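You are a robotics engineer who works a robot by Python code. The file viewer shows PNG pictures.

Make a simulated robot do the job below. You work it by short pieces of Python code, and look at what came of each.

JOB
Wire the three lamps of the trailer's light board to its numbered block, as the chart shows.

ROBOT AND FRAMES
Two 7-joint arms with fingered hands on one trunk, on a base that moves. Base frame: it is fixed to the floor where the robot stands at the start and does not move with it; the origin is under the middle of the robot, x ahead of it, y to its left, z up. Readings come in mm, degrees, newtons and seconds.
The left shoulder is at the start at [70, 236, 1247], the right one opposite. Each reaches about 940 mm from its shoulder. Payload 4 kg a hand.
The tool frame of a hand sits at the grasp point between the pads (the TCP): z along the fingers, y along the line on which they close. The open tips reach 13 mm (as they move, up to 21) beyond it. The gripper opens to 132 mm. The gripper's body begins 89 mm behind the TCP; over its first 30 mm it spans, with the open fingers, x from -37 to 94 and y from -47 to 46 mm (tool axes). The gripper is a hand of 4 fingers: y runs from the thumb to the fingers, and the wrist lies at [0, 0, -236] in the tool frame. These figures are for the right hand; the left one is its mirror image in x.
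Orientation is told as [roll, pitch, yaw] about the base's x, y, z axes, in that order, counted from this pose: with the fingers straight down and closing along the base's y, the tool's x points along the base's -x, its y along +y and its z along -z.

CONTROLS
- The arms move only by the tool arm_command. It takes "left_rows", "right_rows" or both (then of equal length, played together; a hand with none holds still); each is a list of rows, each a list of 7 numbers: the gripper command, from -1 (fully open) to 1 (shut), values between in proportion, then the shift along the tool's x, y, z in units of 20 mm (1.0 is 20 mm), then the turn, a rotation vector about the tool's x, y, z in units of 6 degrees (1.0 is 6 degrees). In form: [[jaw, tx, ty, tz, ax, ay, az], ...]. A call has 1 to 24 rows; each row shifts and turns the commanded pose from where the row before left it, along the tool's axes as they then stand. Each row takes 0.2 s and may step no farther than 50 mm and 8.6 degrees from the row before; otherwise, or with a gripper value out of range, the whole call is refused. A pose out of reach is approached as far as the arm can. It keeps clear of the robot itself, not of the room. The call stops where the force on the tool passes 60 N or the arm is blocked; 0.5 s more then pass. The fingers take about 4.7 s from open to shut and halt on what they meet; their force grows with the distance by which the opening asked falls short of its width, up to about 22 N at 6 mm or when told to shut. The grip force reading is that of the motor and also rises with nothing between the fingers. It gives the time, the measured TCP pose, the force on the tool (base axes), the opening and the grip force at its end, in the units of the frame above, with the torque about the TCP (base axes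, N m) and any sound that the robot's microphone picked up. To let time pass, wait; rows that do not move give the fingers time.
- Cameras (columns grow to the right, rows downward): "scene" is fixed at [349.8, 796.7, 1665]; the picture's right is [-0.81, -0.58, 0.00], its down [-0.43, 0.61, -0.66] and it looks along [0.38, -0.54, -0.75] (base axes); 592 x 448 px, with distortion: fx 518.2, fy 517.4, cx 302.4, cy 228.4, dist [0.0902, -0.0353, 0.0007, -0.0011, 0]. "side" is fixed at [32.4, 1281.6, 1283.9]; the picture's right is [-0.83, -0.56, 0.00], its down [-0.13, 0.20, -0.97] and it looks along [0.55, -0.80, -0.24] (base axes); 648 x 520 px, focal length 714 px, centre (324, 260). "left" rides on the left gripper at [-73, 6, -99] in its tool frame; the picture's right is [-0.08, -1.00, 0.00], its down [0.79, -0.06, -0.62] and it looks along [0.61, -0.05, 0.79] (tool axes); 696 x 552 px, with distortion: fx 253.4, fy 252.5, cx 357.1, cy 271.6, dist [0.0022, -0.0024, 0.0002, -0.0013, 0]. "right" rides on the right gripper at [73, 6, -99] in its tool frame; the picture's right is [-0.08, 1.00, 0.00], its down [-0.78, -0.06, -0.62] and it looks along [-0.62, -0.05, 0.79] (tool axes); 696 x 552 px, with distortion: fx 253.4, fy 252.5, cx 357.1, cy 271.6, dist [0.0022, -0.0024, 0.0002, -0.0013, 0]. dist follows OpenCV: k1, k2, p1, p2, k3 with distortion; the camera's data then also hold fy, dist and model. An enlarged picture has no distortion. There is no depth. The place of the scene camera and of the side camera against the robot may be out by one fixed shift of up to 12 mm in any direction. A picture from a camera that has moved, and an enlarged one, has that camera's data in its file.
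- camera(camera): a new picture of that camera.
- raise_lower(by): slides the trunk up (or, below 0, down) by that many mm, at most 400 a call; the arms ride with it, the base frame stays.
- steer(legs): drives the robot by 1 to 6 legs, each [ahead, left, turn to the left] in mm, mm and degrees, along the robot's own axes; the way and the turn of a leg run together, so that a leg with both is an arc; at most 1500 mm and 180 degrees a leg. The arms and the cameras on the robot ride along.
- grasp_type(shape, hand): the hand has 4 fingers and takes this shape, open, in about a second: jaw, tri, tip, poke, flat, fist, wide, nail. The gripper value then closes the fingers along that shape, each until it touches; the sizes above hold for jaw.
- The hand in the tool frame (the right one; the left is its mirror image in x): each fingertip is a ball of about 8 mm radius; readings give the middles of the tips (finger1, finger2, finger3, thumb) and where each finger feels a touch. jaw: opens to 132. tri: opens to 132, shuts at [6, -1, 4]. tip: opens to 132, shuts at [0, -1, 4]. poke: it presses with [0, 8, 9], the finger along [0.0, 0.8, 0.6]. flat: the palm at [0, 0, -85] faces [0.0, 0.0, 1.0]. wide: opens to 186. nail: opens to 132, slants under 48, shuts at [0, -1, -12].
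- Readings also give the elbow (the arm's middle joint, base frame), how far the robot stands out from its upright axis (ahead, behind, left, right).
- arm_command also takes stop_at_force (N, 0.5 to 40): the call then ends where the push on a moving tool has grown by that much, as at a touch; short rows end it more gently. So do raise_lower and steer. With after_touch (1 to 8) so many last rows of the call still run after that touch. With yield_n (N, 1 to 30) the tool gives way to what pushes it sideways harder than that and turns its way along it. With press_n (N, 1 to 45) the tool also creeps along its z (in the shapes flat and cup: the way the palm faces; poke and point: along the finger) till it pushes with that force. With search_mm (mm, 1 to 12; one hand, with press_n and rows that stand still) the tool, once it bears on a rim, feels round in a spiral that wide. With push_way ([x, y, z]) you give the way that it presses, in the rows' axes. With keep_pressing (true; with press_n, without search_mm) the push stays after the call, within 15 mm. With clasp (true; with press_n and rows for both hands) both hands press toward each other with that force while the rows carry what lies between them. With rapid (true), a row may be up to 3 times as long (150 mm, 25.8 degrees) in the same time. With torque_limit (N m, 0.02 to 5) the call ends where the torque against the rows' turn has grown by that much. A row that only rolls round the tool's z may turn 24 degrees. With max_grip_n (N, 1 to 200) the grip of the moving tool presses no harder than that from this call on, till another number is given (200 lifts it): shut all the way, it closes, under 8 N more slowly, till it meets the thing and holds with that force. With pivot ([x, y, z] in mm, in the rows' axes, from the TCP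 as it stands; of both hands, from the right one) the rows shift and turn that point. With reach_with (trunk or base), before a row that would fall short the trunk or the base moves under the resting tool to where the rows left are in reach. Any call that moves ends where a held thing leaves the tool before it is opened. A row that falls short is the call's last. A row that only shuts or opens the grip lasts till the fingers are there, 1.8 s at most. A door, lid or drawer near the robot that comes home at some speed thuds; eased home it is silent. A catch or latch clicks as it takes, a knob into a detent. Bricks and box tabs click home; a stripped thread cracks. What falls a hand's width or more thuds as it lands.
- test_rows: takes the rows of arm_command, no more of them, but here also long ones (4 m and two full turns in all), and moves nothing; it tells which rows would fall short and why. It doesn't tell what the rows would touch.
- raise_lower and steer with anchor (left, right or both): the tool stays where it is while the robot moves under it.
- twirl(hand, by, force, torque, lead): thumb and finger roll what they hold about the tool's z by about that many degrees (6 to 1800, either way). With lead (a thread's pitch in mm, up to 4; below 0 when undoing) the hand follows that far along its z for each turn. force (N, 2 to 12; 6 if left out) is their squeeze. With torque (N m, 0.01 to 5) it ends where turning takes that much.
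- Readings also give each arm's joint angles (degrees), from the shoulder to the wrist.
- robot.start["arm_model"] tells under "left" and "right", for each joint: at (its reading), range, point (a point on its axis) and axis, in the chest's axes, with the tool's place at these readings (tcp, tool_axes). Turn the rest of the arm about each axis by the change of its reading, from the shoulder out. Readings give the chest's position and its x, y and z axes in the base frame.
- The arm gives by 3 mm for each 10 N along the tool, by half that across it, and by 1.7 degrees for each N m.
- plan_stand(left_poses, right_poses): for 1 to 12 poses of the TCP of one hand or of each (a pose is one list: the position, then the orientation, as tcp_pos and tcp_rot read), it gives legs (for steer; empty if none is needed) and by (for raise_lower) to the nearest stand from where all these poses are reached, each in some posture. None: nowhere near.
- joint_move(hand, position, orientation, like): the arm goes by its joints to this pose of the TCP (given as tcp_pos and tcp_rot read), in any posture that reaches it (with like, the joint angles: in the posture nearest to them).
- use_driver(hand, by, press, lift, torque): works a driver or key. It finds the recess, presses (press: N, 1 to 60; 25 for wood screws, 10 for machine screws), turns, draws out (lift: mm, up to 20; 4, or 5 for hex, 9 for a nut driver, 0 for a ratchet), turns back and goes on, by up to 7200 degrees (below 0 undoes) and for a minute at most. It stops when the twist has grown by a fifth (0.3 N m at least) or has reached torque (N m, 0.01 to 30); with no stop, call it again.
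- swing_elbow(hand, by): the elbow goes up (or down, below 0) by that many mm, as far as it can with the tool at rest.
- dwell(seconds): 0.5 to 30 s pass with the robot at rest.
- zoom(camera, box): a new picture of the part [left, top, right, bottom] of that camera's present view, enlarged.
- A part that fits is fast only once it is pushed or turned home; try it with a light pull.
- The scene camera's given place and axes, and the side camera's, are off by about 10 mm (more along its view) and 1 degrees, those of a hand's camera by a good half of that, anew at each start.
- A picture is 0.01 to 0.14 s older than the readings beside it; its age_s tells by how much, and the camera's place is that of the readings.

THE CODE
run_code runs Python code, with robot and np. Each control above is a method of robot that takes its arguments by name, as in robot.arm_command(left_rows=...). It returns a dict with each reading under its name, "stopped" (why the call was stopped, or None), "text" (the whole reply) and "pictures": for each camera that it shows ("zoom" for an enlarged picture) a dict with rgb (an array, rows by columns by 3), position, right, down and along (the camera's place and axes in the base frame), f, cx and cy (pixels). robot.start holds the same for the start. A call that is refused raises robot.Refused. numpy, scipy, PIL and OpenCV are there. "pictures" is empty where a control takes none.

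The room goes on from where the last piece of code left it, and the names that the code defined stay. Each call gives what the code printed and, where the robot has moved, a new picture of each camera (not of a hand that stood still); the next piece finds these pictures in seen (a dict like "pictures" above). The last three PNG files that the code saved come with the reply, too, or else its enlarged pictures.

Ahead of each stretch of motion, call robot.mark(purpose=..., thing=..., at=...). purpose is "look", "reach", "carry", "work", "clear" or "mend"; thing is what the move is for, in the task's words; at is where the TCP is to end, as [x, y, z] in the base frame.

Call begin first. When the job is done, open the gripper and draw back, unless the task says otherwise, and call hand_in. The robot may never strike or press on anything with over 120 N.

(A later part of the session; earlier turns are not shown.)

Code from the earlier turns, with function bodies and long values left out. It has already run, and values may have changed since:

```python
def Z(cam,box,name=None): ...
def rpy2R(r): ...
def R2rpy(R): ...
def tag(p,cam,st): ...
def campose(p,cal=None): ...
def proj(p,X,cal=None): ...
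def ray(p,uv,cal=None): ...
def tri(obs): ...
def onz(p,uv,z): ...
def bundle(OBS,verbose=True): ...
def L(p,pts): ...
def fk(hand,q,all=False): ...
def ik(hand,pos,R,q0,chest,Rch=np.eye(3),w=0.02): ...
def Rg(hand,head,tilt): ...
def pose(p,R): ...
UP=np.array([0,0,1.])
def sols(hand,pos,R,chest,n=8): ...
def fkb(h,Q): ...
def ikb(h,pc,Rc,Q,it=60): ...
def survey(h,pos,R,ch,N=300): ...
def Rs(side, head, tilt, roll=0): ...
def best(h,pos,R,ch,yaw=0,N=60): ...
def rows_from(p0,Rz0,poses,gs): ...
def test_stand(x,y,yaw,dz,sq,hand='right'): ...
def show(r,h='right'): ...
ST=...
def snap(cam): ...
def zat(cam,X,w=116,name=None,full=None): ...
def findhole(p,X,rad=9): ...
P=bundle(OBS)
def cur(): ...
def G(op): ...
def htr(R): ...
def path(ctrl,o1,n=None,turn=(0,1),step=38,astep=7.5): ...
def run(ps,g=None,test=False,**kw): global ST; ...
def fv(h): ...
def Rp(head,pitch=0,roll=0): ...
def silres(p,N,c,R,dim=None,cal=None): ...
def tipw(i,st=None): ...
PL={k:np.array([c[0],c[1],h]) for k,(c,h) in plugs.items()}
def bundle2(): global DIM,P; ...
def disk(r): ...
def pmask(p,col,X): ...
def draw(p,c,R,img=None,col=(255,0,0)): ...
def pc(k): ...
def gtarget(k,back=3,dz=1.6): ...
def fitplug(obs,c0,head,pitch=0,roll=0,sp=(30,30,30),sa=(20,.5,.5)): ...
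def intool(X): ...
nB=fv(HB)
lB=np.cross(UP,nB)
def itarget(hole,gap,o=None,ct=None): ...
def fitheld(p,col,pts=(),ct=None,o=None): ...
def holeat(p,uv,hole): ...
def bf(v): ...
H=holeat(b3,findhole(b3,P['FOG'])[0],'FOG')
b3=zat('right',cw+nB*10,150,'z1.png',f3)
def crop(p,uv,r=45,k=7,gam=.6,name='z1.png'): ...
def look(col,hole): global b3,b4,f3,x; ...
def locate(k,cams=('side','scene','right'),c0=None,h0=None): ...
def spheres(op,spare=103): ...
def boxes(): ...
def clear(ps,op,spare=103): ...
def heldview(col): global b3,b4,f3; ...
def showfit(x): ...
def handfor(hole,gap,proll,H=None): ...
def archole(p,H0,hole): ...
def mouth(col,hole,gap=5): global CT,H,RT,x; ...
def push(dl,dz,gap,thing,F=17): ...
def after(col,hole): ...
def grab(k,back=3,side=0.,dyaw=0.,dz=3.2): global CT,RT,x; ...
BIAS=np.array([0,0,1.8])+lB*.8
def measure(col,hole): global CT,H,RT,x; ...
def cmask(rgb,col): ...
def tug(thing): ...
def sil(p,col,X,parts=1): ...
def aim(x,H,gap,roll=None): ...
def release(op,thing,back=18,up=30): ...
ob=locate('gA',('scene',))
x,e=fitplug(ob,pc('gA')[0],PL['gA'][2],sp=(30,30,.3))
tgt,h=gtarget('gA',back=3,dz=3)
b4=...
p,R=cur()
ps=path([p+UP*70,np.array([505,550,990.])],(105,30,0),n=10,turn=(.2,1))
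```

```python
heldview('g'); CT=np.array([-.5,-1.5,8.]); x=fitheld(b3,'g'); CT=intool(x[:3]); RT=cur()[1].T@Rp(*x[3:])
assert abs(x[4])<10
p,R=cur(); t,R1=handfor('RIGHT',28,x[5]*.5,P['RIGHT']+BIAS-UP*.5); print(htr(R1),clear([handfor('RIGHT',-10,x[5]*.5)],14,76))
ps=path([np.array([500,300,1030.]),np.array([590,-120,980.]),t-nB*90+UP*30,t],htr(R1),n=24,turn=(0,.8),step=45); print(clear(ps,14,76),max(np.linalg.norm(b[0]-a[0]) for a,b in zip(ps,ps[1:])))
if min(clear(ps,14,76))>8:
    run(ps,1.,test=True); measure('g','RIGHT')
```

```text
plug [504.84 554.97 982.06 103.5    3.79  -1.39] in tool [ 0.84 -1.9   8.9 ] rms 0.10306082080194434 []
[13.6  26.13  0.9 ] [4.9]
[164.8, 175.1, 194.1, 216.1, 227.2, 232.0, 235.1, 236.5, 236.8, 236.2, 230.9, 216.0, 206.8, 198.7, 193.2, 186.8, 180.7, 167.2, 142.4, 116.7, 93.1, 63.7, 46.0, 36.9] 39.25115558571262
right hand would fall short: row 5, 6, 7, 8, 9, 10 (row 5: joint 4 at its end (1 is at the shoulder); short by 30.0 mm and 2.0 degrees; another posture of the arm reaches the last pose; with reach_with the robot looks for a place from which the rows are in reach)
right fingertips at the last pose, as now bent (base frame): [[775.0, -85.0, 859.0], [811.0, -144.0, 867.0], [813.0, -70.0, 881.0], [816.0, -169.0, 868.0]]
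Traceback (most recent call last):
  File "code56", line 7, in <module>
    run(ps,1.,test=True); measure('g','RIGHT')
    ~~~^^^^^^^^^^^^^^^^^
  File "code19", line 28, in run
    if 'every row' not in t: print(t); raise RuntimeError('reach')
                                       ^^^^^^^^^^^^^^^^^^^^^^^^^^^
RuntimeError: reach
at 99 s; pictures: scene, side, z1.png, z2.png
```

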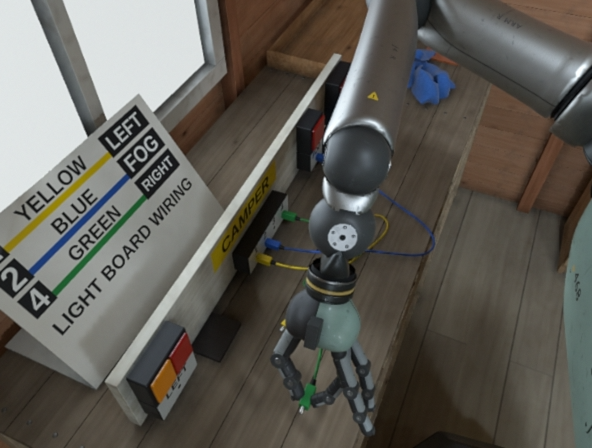

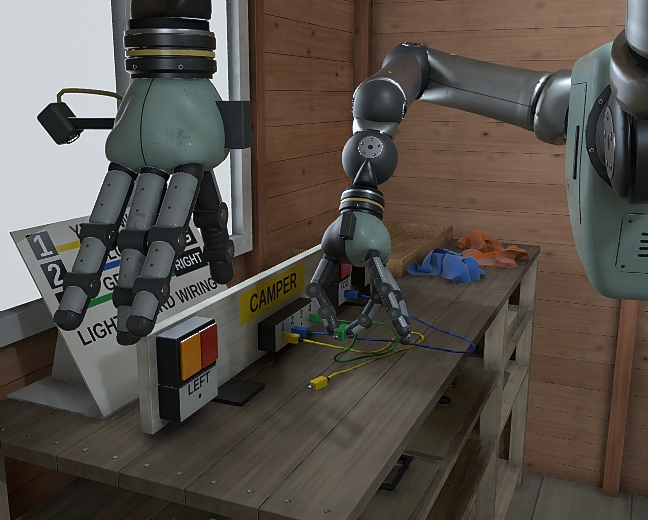

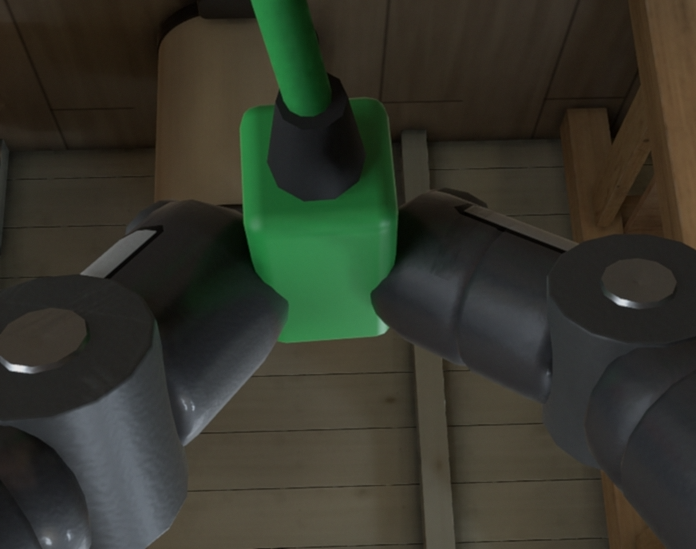

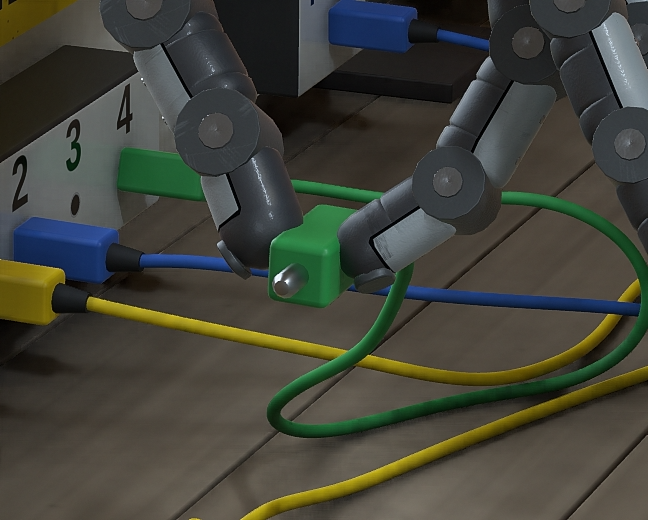

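```python
ps=path([np.array([640,340,1000.]),np.array([660,-100,965.]),t-nB*80+UP*25,t],htr(R1),n=24,turn=(0,.8),step=45); print(clear(ps,14,76),max(np.linalg.norm(b[0]-a[0]) for a,b in zip(ps,ps[1:])))
if min(clear(ps,14,76))>8:
    run(ps,1.,test=True); measure('g','RIGHT')
    a=zat('side',np.array([660,150,860.]),220,'z3.png')
```

```text
[156.7, 152.7, 157.7, 168.3, 166.9, 164.2, 162.4, 161.4, 161.1, 159.4, 157.6, 150.8, 135.5, 128.5, 126.1, 126.1, 127.4, 130.9, 117.5, 99.6, 88.4, 63.0, 45.7, 36.9] 37.59392659134306
t 104.4 stop None pos [812.2, -159.6, 869.7] rot [1.3, -26.5, 12.6] F [0.1, 0.6, -0.5] open 9.6 grip 21.8
    right_torque: [0.02, -0.01, -0.03]
    right_fingertips: [[22.8, 77.6, 4.2], [0.3, 11.8, 5.2], [-23.0, 84.2, 1.8], [-0.7, -13.0, 2.8]]
    right_touch: [-, [-0.2, 8.0, 4.8], -, [-0.4, -6.7, 4.0]]
    right_joint angles: [108.7, 97.1, -123.2, 81.0, -49.0, 4.9, -7.3]
    right joints allow a turn about the tool's z of: [180.0, -160.0]
    miss [-0.97 -4.16 -4.31] htr [13.18 26.51  1.16]
plug [ 815.15 -158.29  861.11   11.1    -1.86   -1.34] in tool [1.   0.43 9.11] rms 0.11154920386900291 []
(array([376.79, 430.09]), array([1.02, 2.05]), array([6.19, 6.53]))
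arc 121 [0.1  0.37] 0.05088750030468516
hole-tip [29.88  1.96  6.19] hole-P [-0.    0.9   2.17]
blob-arc [ 0.   -0.01  0.03]
at 105 s; pictures: scene, right, side, z1.png, z2.png, z3.png
```

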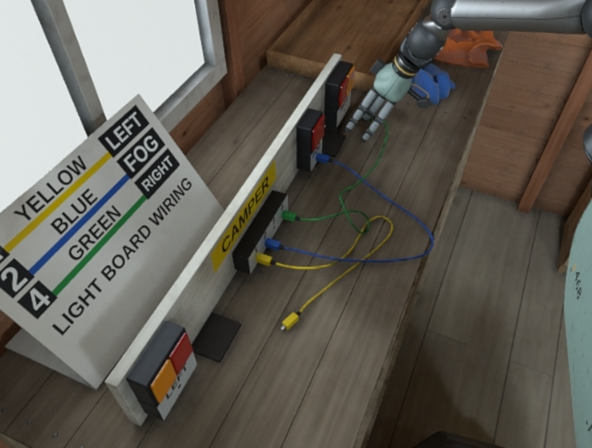

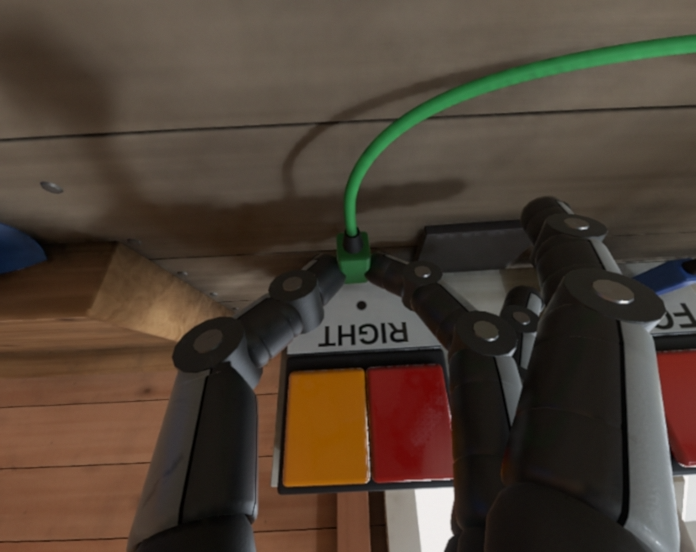

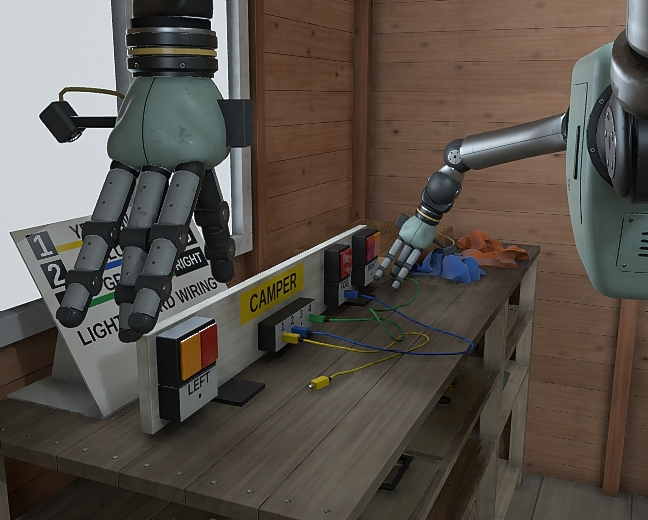

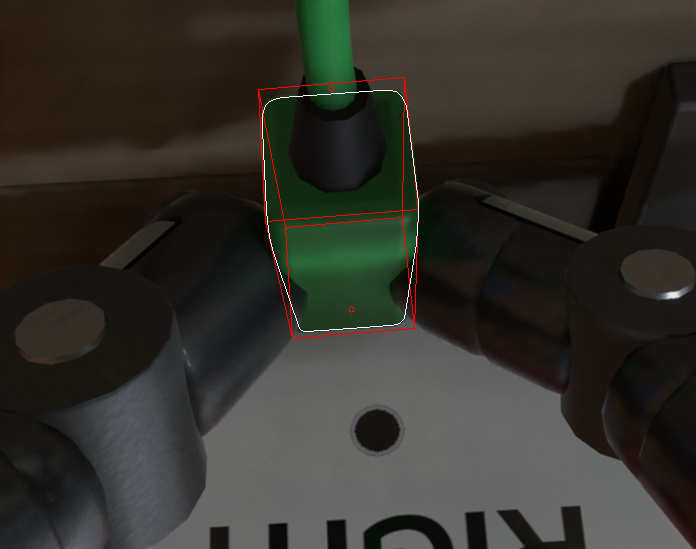

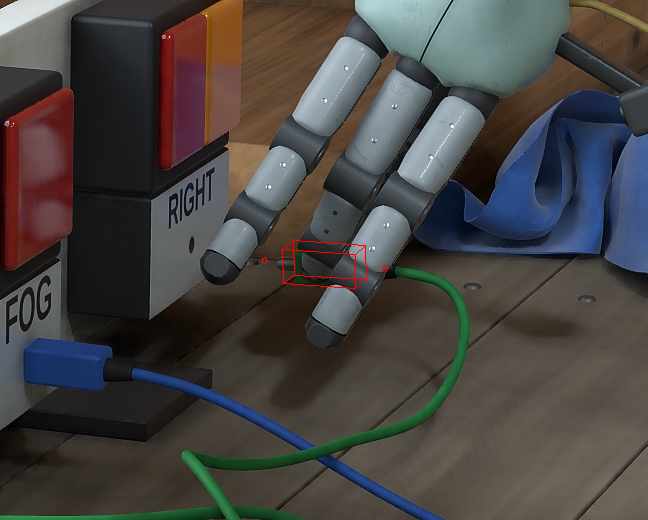

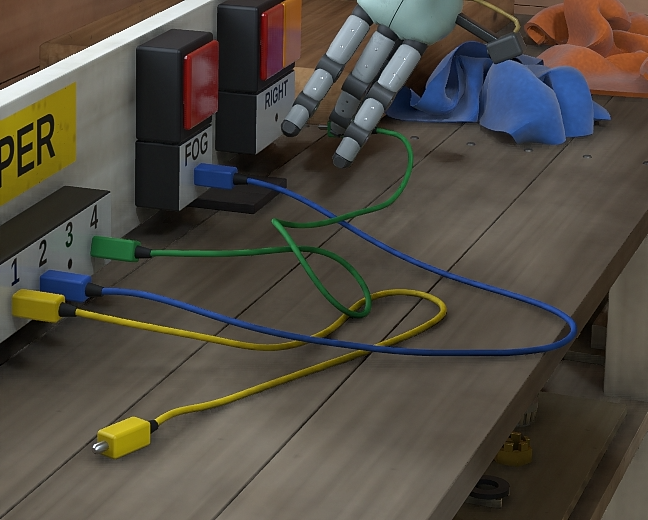

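```python
x[4]=-1.2
mouth('g','RIGHT',gap=6)
print(clear([handfor('RIGHT',-10,x[5],H)],14,76))
```

```text
t 107.0 stop None pos [834.7, -149.9, 876.5] rot [1.2, -27.4, 13.7] F [-1.3, -0.7, 0.2] open 9.6 grip 22.4
    right_torque: [0.0, -0.04, 0.02]
    right_fingertips: [[22.8, 77.6, 4.2], [0.3, 11.8, 5.2], [-23.0, 84.2, 1.8], [-0.7, -13.0, 2.8]]
    right_touch: [-, [0.5, 7.5, 4.6], -, [0.2, -7.0, 2.6]]
    right_joint angles: [107.8, 93.7, -123.3, 78.7, -47.3, 6.6, -6.3]
    right joints allow a turn about the tool's z of: [180.0, -160.0]
    miss [-0.37  3.28  1.49] htr [14.25 27.41  1.07]
plug [ 837.62 -148.56  868.03   11.98   -1.09   -1.09] in tool [1.09 0.42 8.98] rms 0.10977272190927134 []
arc 62 [0.85 1.18] 0.03995471893776821
hole-tip [ 5.88 -2.48  0.12]
hole-tip by old fit [ 5.73 -2.57 -0.16]
[6.0]
at 107 s; pictures: scene, right, side, z2.png, z1.png, z3.png
```

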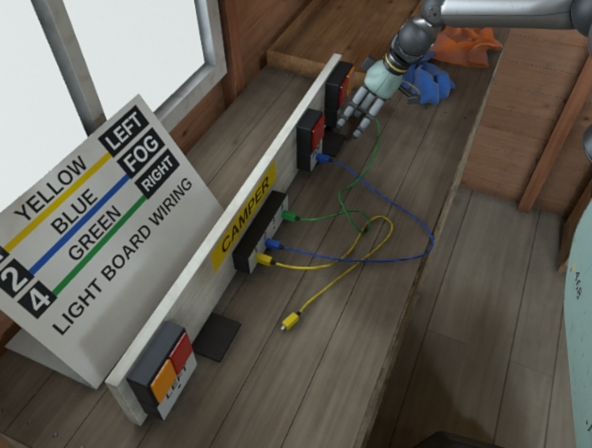

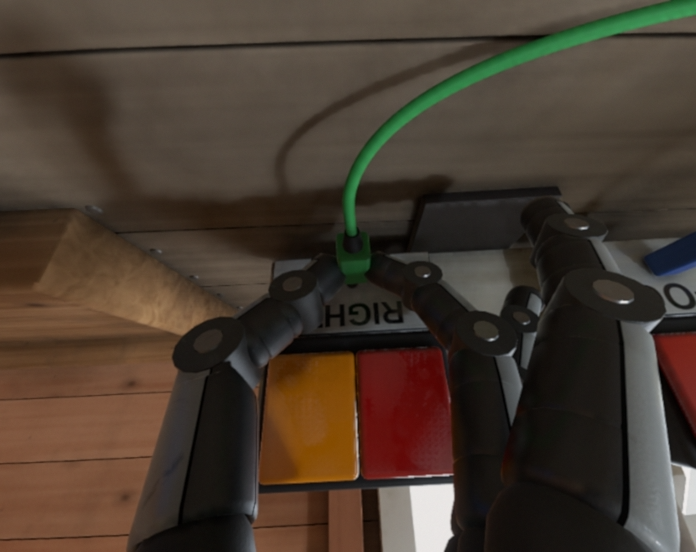

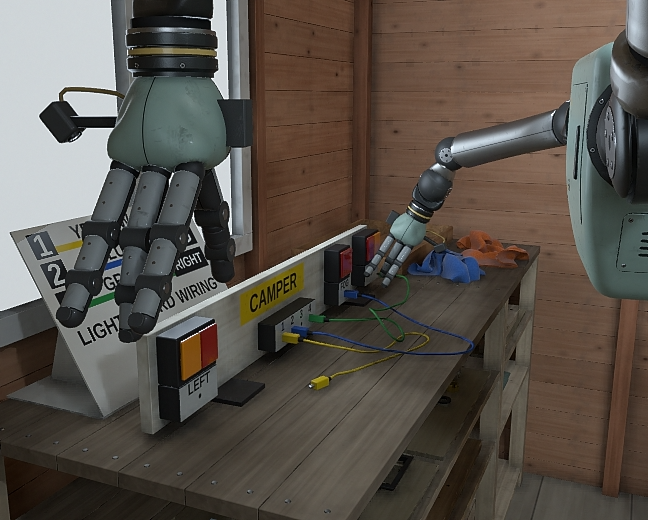

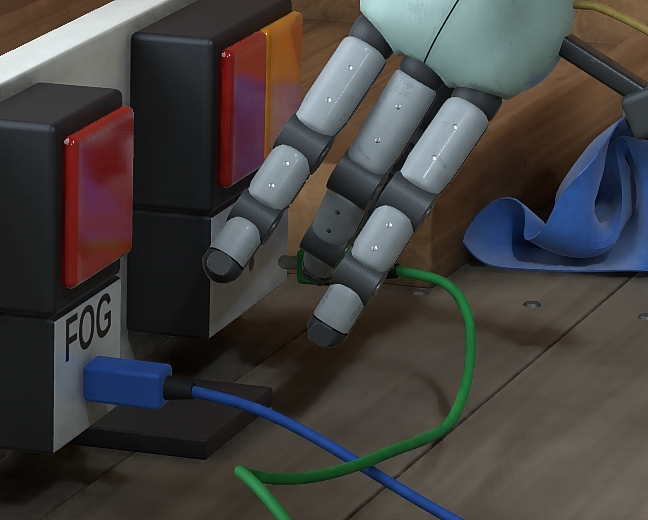

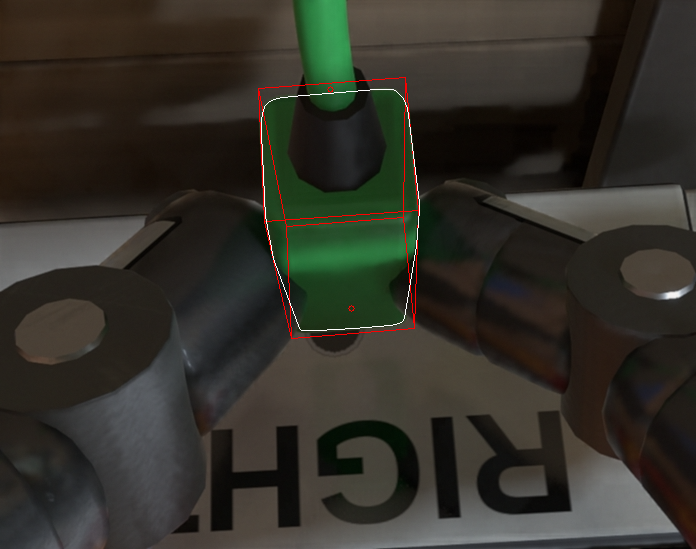

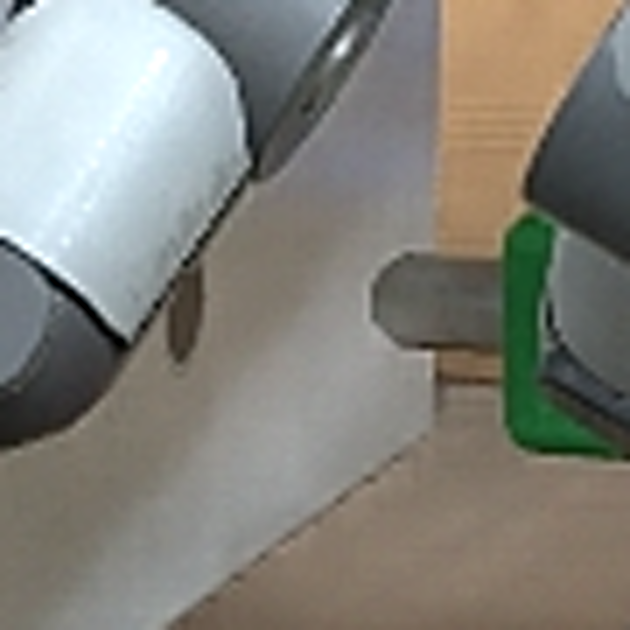

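```python
print([proj(b4,tipw(i)) for i in (0,1,2)],proj(b4,P['RIGHT']),proj(b4,x[:3]+25*Rp(*x[3:])[:,0]),proj(b4,x[:3]-25*Rp(*x[3:])[:,0]))
p,R=cur(); pe=p+nB*21-lB*2.5-UP*2.1
s=spheres(14,76); B=boxes(); W=pe+s[:,:3]@R.T; Wb=np.stack([W@nB,W@lB,W[:,2]],1)
d=np.linalg.norm(np.maximum(np.maximum(B[None,:,0]-Wb[:,None],Wb[:,None]-B[None,:,1]),0),axis=2)-s[:,3:]
for a,b in zip(s,d.min(1)): print(a,round(b,1))
a=zat('side',p+UP*50,108,'z1.png'); a=zat('scene',p+UP*40,98,'z2.png')
```

```text
[array([323.37, 324.9 ]), array([317.54, 259.63]), array([219.26, 260.63])] [251.79 262.21] [262.5  258.08] [382.93 266.98]
[-23.   77.    4.    8.5] 19.7
[-23.   68.  -19.   10.5] 9.8
[-23.   53.  -47.   11.5] 1.6
[-23.  30. -85.  13.] 13.9
[23.  77.   4.   8.5] 36.4
[ 23.   68.  -19.   10.5] 38.0
[ 23.   53.  -47.   11.5] 40.2
[ 23.  30. -85.  13.] 54.7
[ 0.  15.   4.5  8.5] 3.1
[ 0.  35.  -9.  10.5] 8.1
[  0.  -16.    4.    8.5] 2.0
[  0. -32. -15.  11.] 7.0
[  0. -47. -45.  13.] 12.9
[  75.    6. -103.   21.] 100.1
[ -42.    0. -112.   22.] 16.4
[   0.    0. -236.   50.] 119.2
at 107 s; pictures: z1.png, z2.png
```

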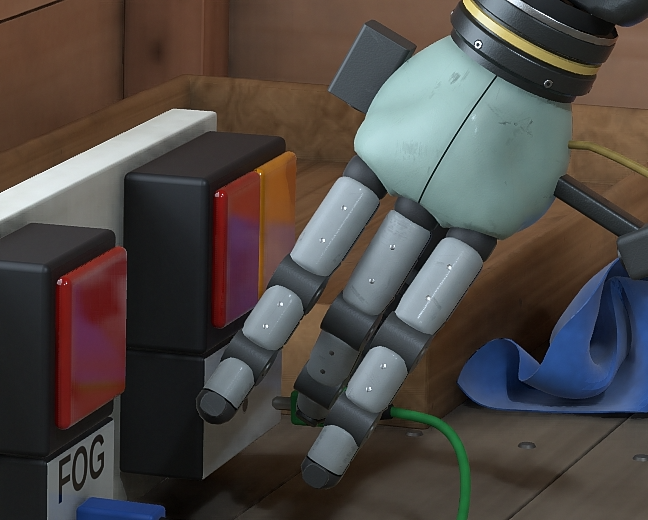

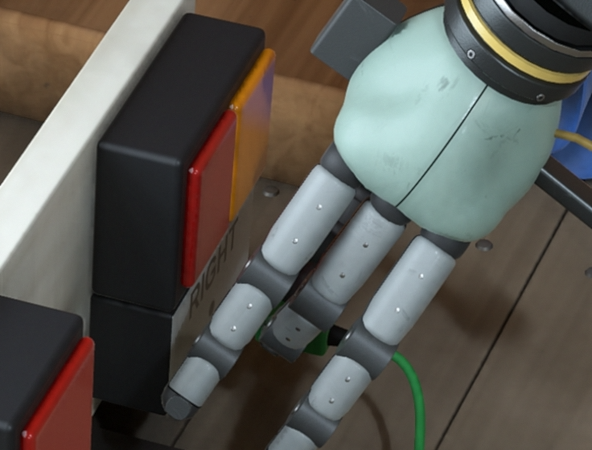

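```python
def push(dl,dz,gap,thing,F=17):
    p,R=cur(); p0=p+lB*dl+UP*dz
    robot.mark(purpose='work',thing=thing,at=list(map(float,p0+(gap+10)*nB)))
    ds=list(np.arange(1,gap-2,3.))+list(np.arange(max(gap-1.4,.6),gap+21,1.6))
    r=run([(p0+nB*d,R) for d in ds],stop_at_force=F)
    return 'snap' in r['text'] or 'click' in r['text']
if push(-2.5,-2.1,11,'green plug into the RIGHT socket'): tug('the green plug in RIGHT')
after('g','RIGHT')
```

```text
t 111.1 stop None pos [857.0, -148.1, 873.0] rot [1.3, -26.9, 13.8] F [-13.1, 0.9, 1.1] open 9.8 grip 22.2
    right_torque: [0.02, 0.02, 0.04]
    right_fingertips: [[22.8, 77.6, 4.2], [0.3, 11.8, 5.2], [-23.0, 84.2, 1.8], [-0.7, -13.0, 2.8]]
    right_touch: [-, [-0.7, 7.1, 4.4], -, [-0.5, -7.1, 3.5]]
    right_joint angles: [105.1, 87.9, -124.5, 72.8, -44.6, 10.3, -4.2]
    right joints allow a turn about the tool's z of: [170.0, -170.0]
    heard: snap
    miss [-7.97 -2.   -1.4 ] htr [14.39 26.91  1.16]
t 112.1 stop None pos [856.0, -148.8, 874.2] rot [1.4, -27.3, 13.8] F [0.9, 1.5, -2.0] open 9.7 grip 22.1
    right_mean force: [0.26, 1.58, -0.76]
    right_torque: [0.04, -0.04, 0.02]
    right_fingertips: [[22.8, 77.6, 4.2], [0.3, 11.8, 5.2], [-23.0, 84.2, 1.8], [-0.7, -13.0, 2.8]]
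    right_touch: [-, [-0.5, 7.6, 5.1], -, [-0.2, -6.9, 3.5]]
    right_joint angles: [105.3, 89.2, -123.9, 74.1, -44.6, 9.6, -4.7]
    right joints allow a turn about the tool's z of: [170.0, -160.0]
    miss [7.67 1.12 1.2 ] htr [14.44 27.31  1.24]
hole-tip [-15.32  -1.14  -1.16]
at 112 s; pictures: scene, right, side, z1.png, z2.png, z3.png
```

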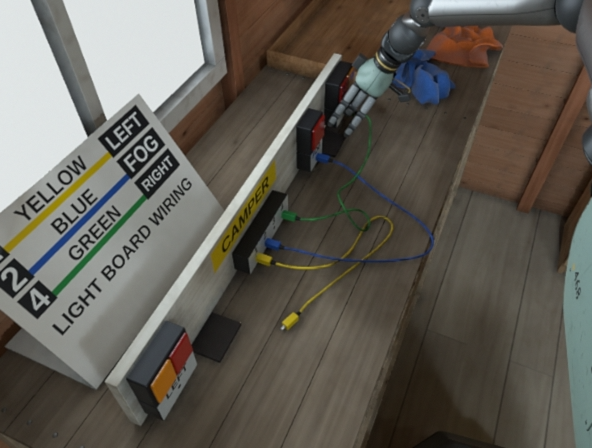

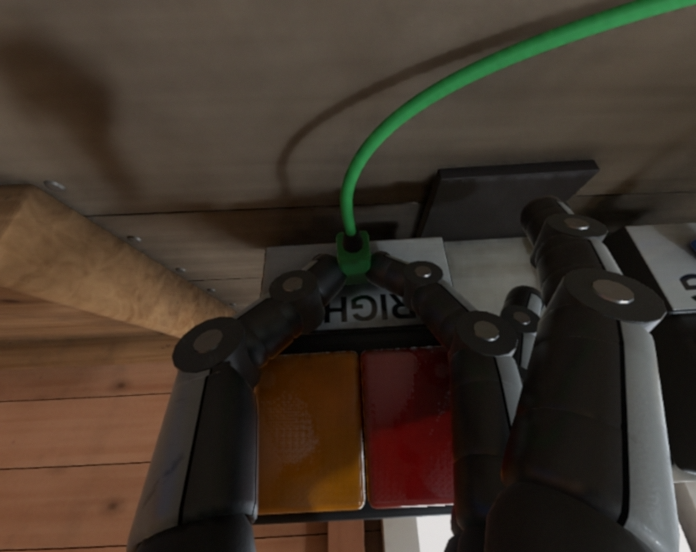

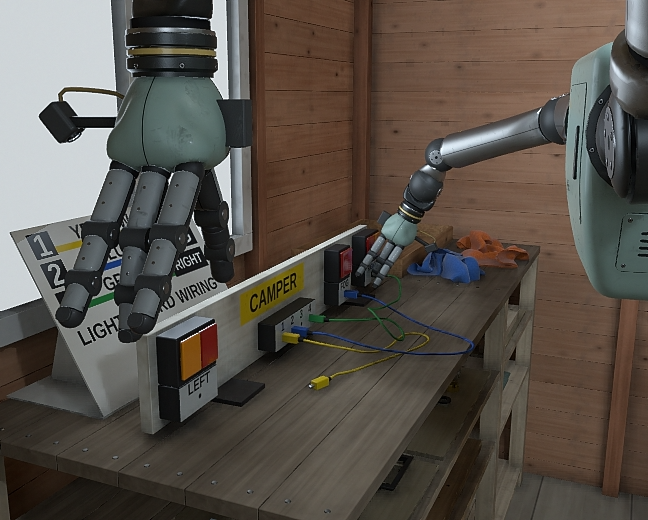

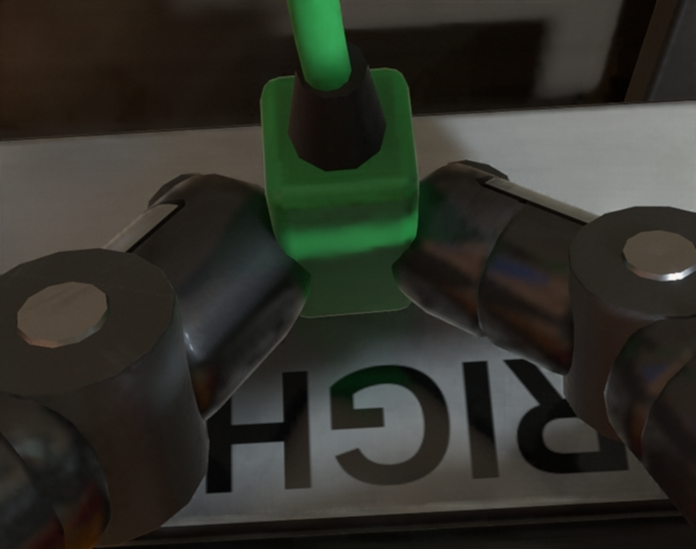

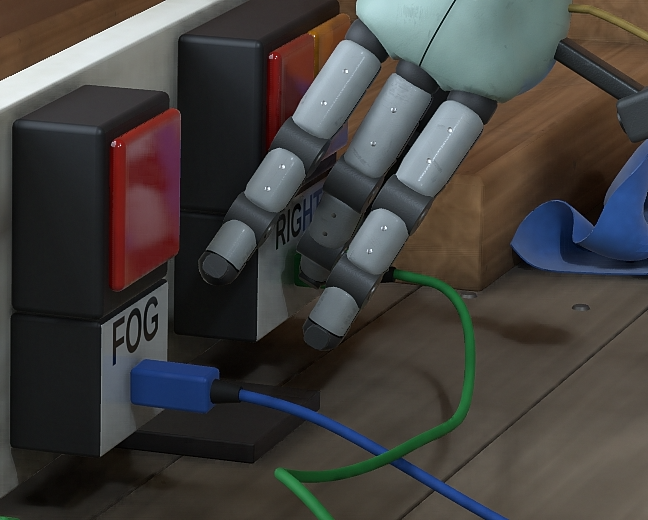

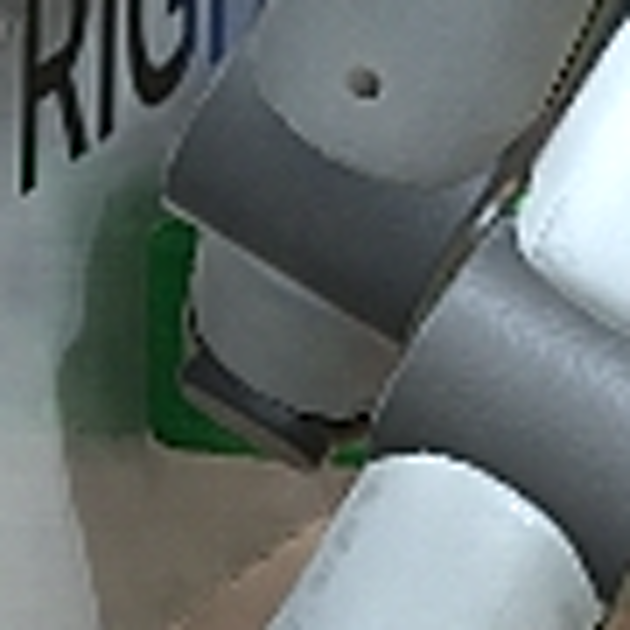

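```python
p,R=cur(); run([(p-nB*1.9,R)]*4)
assert np.array(ST['right_mean force'])@nB>1.8
ob=locate('yB',('scene',)); x,e=fitplug(ob,pc('yB')[0],PL['yB'][2],sp=(30,30,.3)); assert e<.6; PL['yB']=x[[0,1,3]]
release(26,'green plug in RIGHT')
tgt,h=gtarget('yB',back=4,dz=3)
p,R=cur()
ps=path([p-nB*90+UP*60+lB*30,tgt+UP*130-lB*60,tgt+UP*24],(h,30,0),turn=(.1,.92),step=45); print(clear(ps,26),[round(q[0][2]) for q in ps])
robot.mark(purpose='reach',thing='second yellow plug',at=list(map(float,tgt)))
if min(clear(ps,26))>3:
    run(ps,test=True)
    obs=locate('yB',('right',))
    b4=zat('side',np.array([760,50,860.]),150)
```

```text
t 113.1 stop None pos [855.6, -148.9, 874.4] rot [1.3, -27.6, 13.8] F [5.1, 4.6, -2.6] open 9.6 grip 22.0
    right_mean force: [4.45, 3.6, -2.4]
    right_torque: [0.03, 0.0, 0.02]
    right_fingertips: [[22.8, 77.6, 4.2], [0.3, 11.8, 5.2], [-23.0, 84.2, 1.8], [-0.7, -13.0, 2.8]]
    right_touch: [-, [0.5, 6.7, 5.8], -, [-0.1, -7.1, 2.9]]
    right_joint angles: [105.3, 89.5, -123.7, 74.4, -44.6, 9.5, -4.9]
    right joints allow a turn about the tool's z of: [170.0, -160.0]
    miss [1.46 0.29 0.2 ] htr [14.4  27.61  1.15]
scene (array([647.47, 397.63, 827.21,  80.17,  -0.67,   0.57]), 0.3400385487678001)
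t 114.8 stop None pos [838.9, -152.4, 903.9] rot [1.1, -27.5, 13.7] F [-0.7, -0.1, 0.2] open 27.9 grip 0.1
    right_torque: [0.02, -0.02, 0.02]
    right_fingertips: [[22.5, 99.2, -9.4], [-0.2, 21.6, 5.0], [-23.6, 99.1, -8.8], [-0.2, -22.7, 2.8]]
    right_joint angles: [108.4, 94.1, -118.3, 78.2, -52.9, 6.1, -7.9]
    right joints allow a turn about the tool's z of: [180.0, -160.0]
    miss [-1.68 -1.21  0.84] htr [14.21 27.5   0.98]
[25.8, 41.4, 56.7, 73.2, 69.7, 70.5, 70.7, 76.7, 91.9, 87.4, 82.0, 75.6, 68.9, 60.2, 55.2, 54.7] [912, 925, 934, 940, 943, 944, 944, 942, 939, 933, 926, 916, 901, 884, 868, 858]
t 118.5 stop None pos [643.1, 394.2, 859.1] rot [0.0, -29.8, 80.3] F [0.5, 0.0, 0.4] open 27.9 grip 0.1
    right_torque: [-0.01, 0.02, -0.01]
    right_fingertips: [[23.0, 103.0, -13.7], [-0.2, 21.6, 5.0], [-22.7, 101.6, -11.9], [-0.2, -22.7, 2.8]]
    right_joint angles: [93.5, 53.8, -118.5, 121.3, -36.1, -12.0, -1.9]
    right joints allow a turn about the tool's z of: [180.0, -170.0]
    miss [-2.32  2.55  1.2 ] htr [80.3 29.8  0. ]
right (array([647.91, 397.9 , 828.11,  81.15,   0.33,   0.01]), 0.07285833447410353)
at 119 s; pictures: scene, right, side, 333_zoom.png, 338_zoom.png, 340_zoom.png
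```

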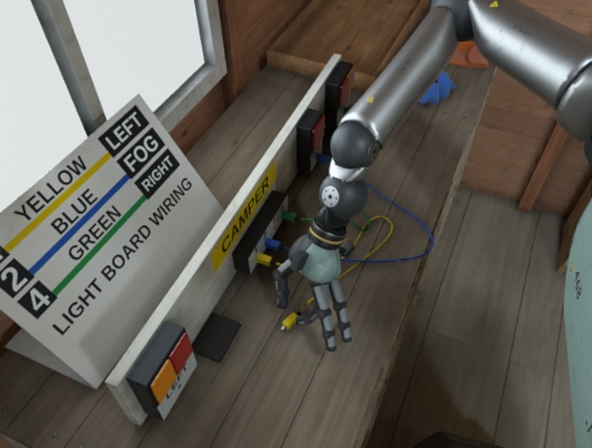

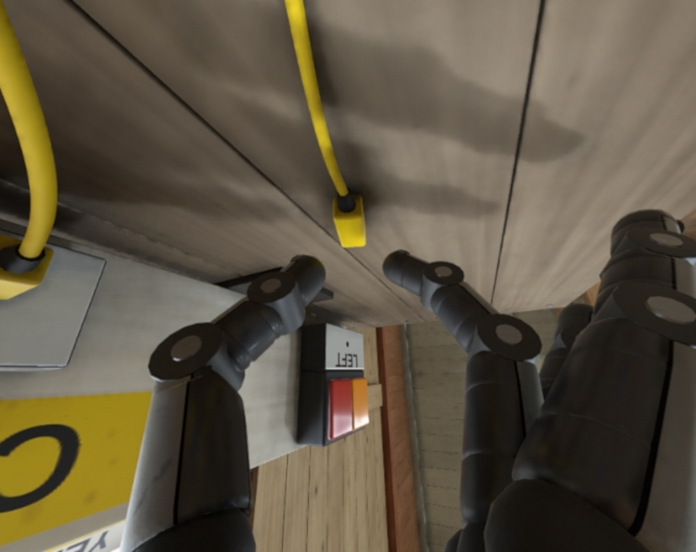

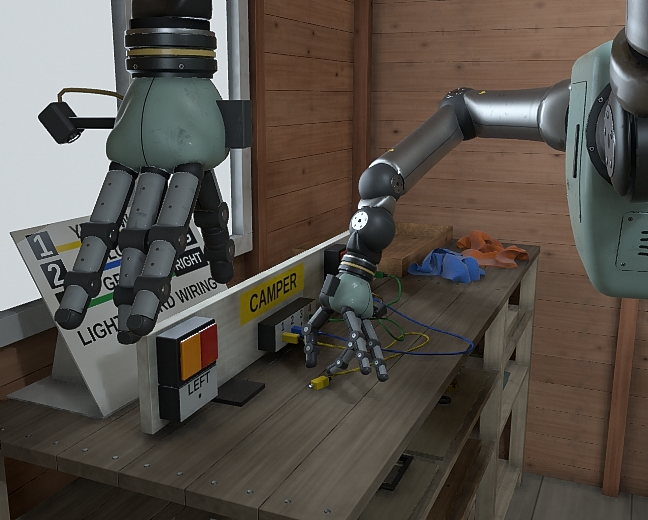

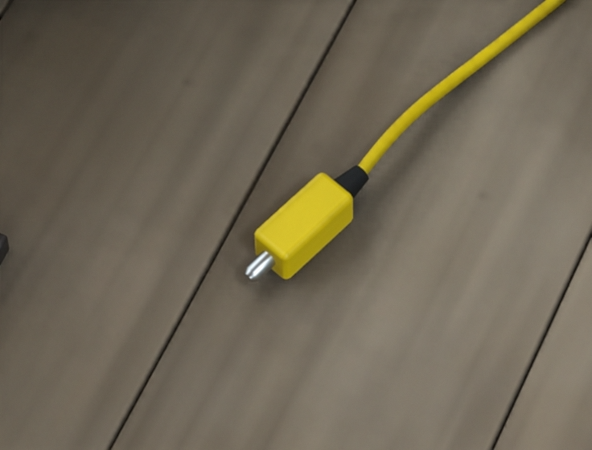

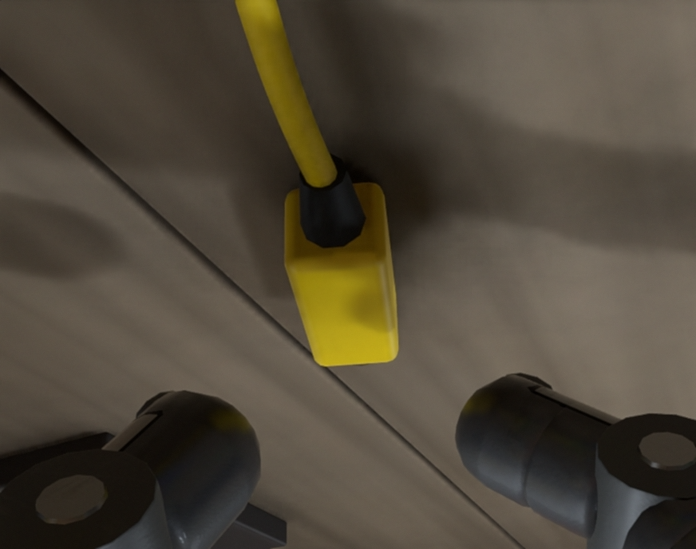

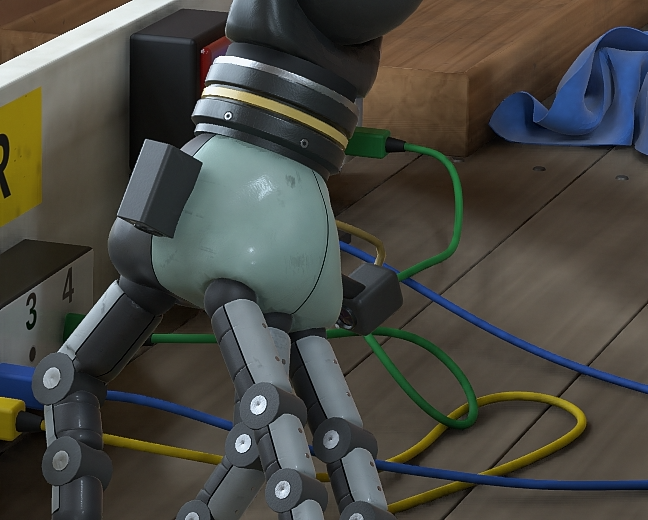

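```python
PL['yB']=np.array([647.9,397.9,81.1])
grab('yB',back=4,dz=4)
assert 9<ST['right_opening']<15 and ST['right_finger_force']>8 and abs(x[4])<4
p,R=cur(); t,R1=handfor('LEFT',28,x[5]*.5,P['LEFT']+BIAS-UP*1.5); print(htr(R1),clear([handfor('LEFT',-10,x[5]*.5)],14,76))
ps=path([p+UP*65+lB*15,t-nB*55+UP*15-lB*20,t],htr(R1),n=15,turn=(.1,.92)); print(clear(ps,14,76))
robot.mark(purpose='carry',thing='second yellow plug to the LEFT lamp',at=list(map(float,handfor('LEFT',0,0)[0])))
tx=robot.test_rows(right_rows=rows_from(p,R,ps+[(t+nB*52,R1)],[1]*24))['text']; print(tx)
if min(clear(ps,14,76))>8 and 'every row' in tx:
    run(ps,1.); measure('y','LEFT')
```

```text
t 120.0 stop None pos [648.1, 391.2, 835.3] rot [-0.4, -30.2, 81.0] F [0.0, -0.6, 1.7] open 27.9 grip 0.0
    right_torque: [0.06, 0.01, 0.0]
    right_fingertips: [[23.0, 103.0, -13.7], [-0.2, 21.6, 5.0], [-22.7, 101.6, -11.9], [-0.2, -22.7, 2.8]]
    right_touch: [-, [5.0, 19.6, 13.7], -, [6.5, -25.8, 14.0]]
    right_joint angles: [90.1, 53.4, -119.2, 118.4, -32.8, -12.4, -6.0]
    right joints allow a turn about the tool's z of: [180.0, -170.0]
    miss [ 2.15 -0.68  0.4 ] htr [80.8  30.2  -0.35]
t 122.1 stop None pos [647.1, 391.1, 835.5] rot [0.2, -30.1, 80.9] F [-1.7, 0.0, 3.9] open 10.4 grip 21.1
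    right_mean force: [0.19, 0.09, 2.23]
    right_torque: [-0.01, 0.23, -0.02]
    right_fingertips: [[23.0, 89.7, -3.3], [0.1, 9.7, 4.8], [-23.0, 84.6, -0.6], [-0.7, -15.1, 2.9]]
    right_touch: [[26.3, 90.0, 1.5], [-0.1, 5.3, 4.2], -, [0.7, -9.4, 4.1]]
    right_joint angles: [90.2, 53.4, -119.1, 118.2, -33.0, -11.8, -5.8]
    right joints allow a turn about the tool's z of: [180.0, -170.0]
    miss [-1.  -0.1  0.2] htr [81.   30.1   0.17]
plug [649.47 397.59 828.52  78.82  -0.34  -0.56] in tool [-2.36 -1.34  9.44] rms 0.02873323548779579 []
[14.04 30.45  0.44] [10.8]
[59.0, 64.3, 74.3, 85.3, 96.8, 108.8, 104.1, 95.3, 87.5, 80.7, 75.1, 63.0, 52.3, 46.6, 42.1]
every row is in reach
right fingertips at the last pose, as now bent (base frame): [[661.0, 689.0, 862.0], [704.0, 617.0, 866.0], [703.0, 692.0, 883.0], [709.0, 592.0, 868.0]]
t 126.4 stop None pos [652.6, 594.7, 869.9] rot [0.4, -30.7, 13.9] F [0.0, 0.6, -0.1] open 9.6 grip 9.9
    right_torque: [0.02, -0.02, -0.01]
    right_fingertips: [[22.6, 77.5, 2.9], [-0.1, 10.1, 4.6], [-22.7, 77.7, 4.1], [0.4, -15.9, 2.8]]
    right_touch: [-, [-0.1, 4.6, 5.4], -, [-0.1, -8.7, 2.8]]
    right_joint angles: [94.9, -4.0, -113.5, 91.3, -71.9, -26.0, 102.4]
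    right joints allow a turn about the tool's z of: [70.0, -160.0]
    miss [ 0.97 -1.62 -1.7 ] htr [14.1  30.7   0.34]
plug [659.68 592.78 863.14  11.78   1.08  -0.4 ] in tool [-2.06 -3.62  9.06] rms 0.07851301501466136 []
(array([346.21, 399.56]), array([-0.76,  1.01]), array([6.56, 6.85]))
arc 168 [-1.78 -0.99] 0.2588703185485103
hole-tip [27.72  2.34  1.55] hole-P [-0.   -0.98  0.81]
blob-arc [0.   0.18 0.19]
at 126 s; pictures: scene, right, side, z1.png, z2.png
```

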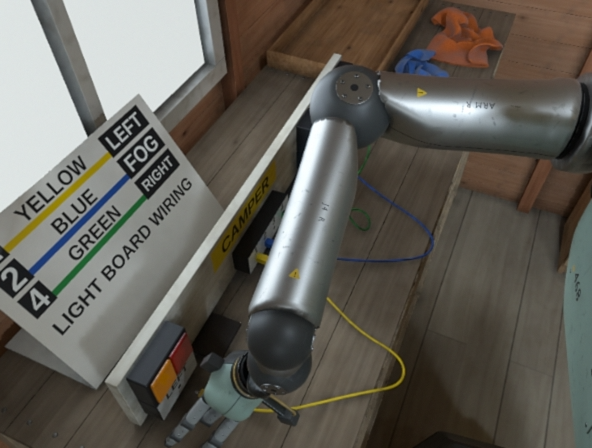

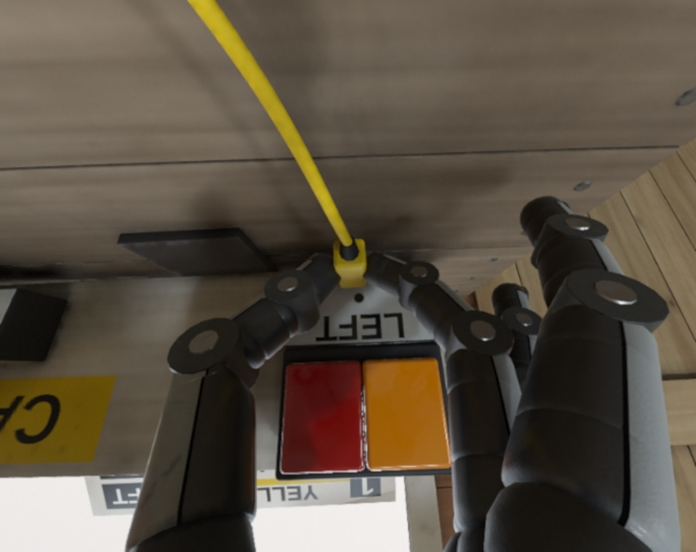

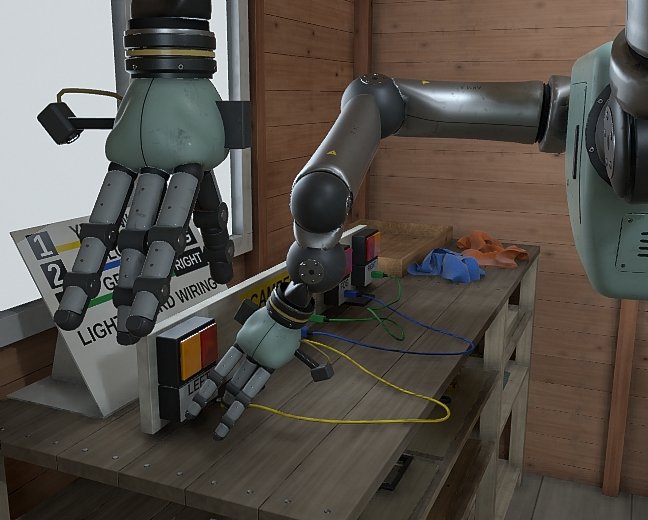

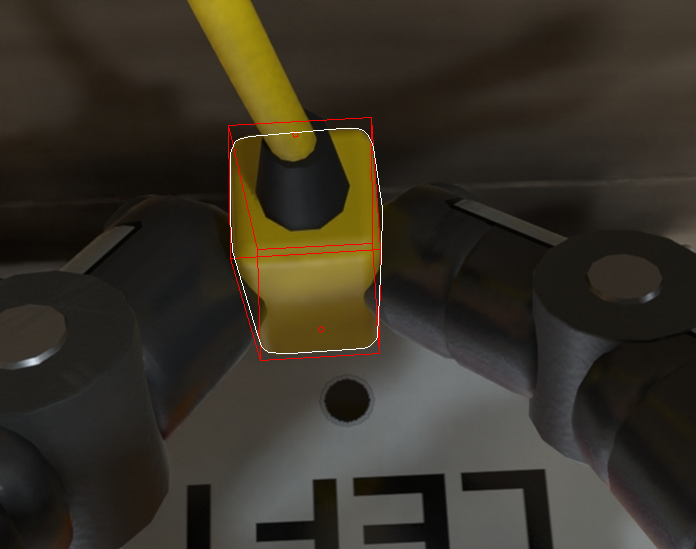

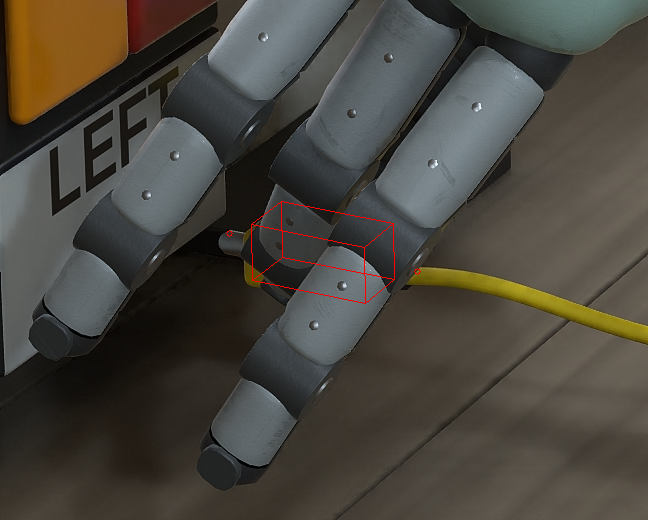

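```python
x[4]=.5
mouth('y','LEFT',gap=6.5)
```

```text
t 127.7 stop None pos [675.2, 602.1, 871.8] rot [0.7, -30.4, 13.7] F [0.4, 0.5, 0.1] open 9.6 grip 9.5
    right_torque: [0.0, -0.01, -0.02]
    right_fingertips: [[22.6, 77.5, 2.9], [-0.1, 10.1, 4.6], [-22.7, 77.7, 4.1], [0.4, -15.9, 2.8]]
    right_touch: [-, [-0.1, 4.7, 4.5], -, [-0.2, -8.3, 4.2]]
    right_joint angles: [94.9, -3.2, -113.4, 87.4, -69.7, -24.5, 97.6]
    right joints allow a turn about the tool's z of: [80.0, -160.0]
    miss [ 2.26  0.79 -0.18] htr [14.05 30.4   0.6 ]
plug [681.52 601.11 865.24  12.66   0.    -0.29] in tool [-1.77 -2.56  8.61] rms 0.20475959205005212 []
arc 35 [ 1.5  -0.11] 0.04539582210477446
hole-tip [ 4.63 -0.21 -0.19]
hole-tip by old fit [ 4.12  1.24 -0.03]
at 128 s; pictures: scene, right, side, z2.png, z1.png, z3.png
```

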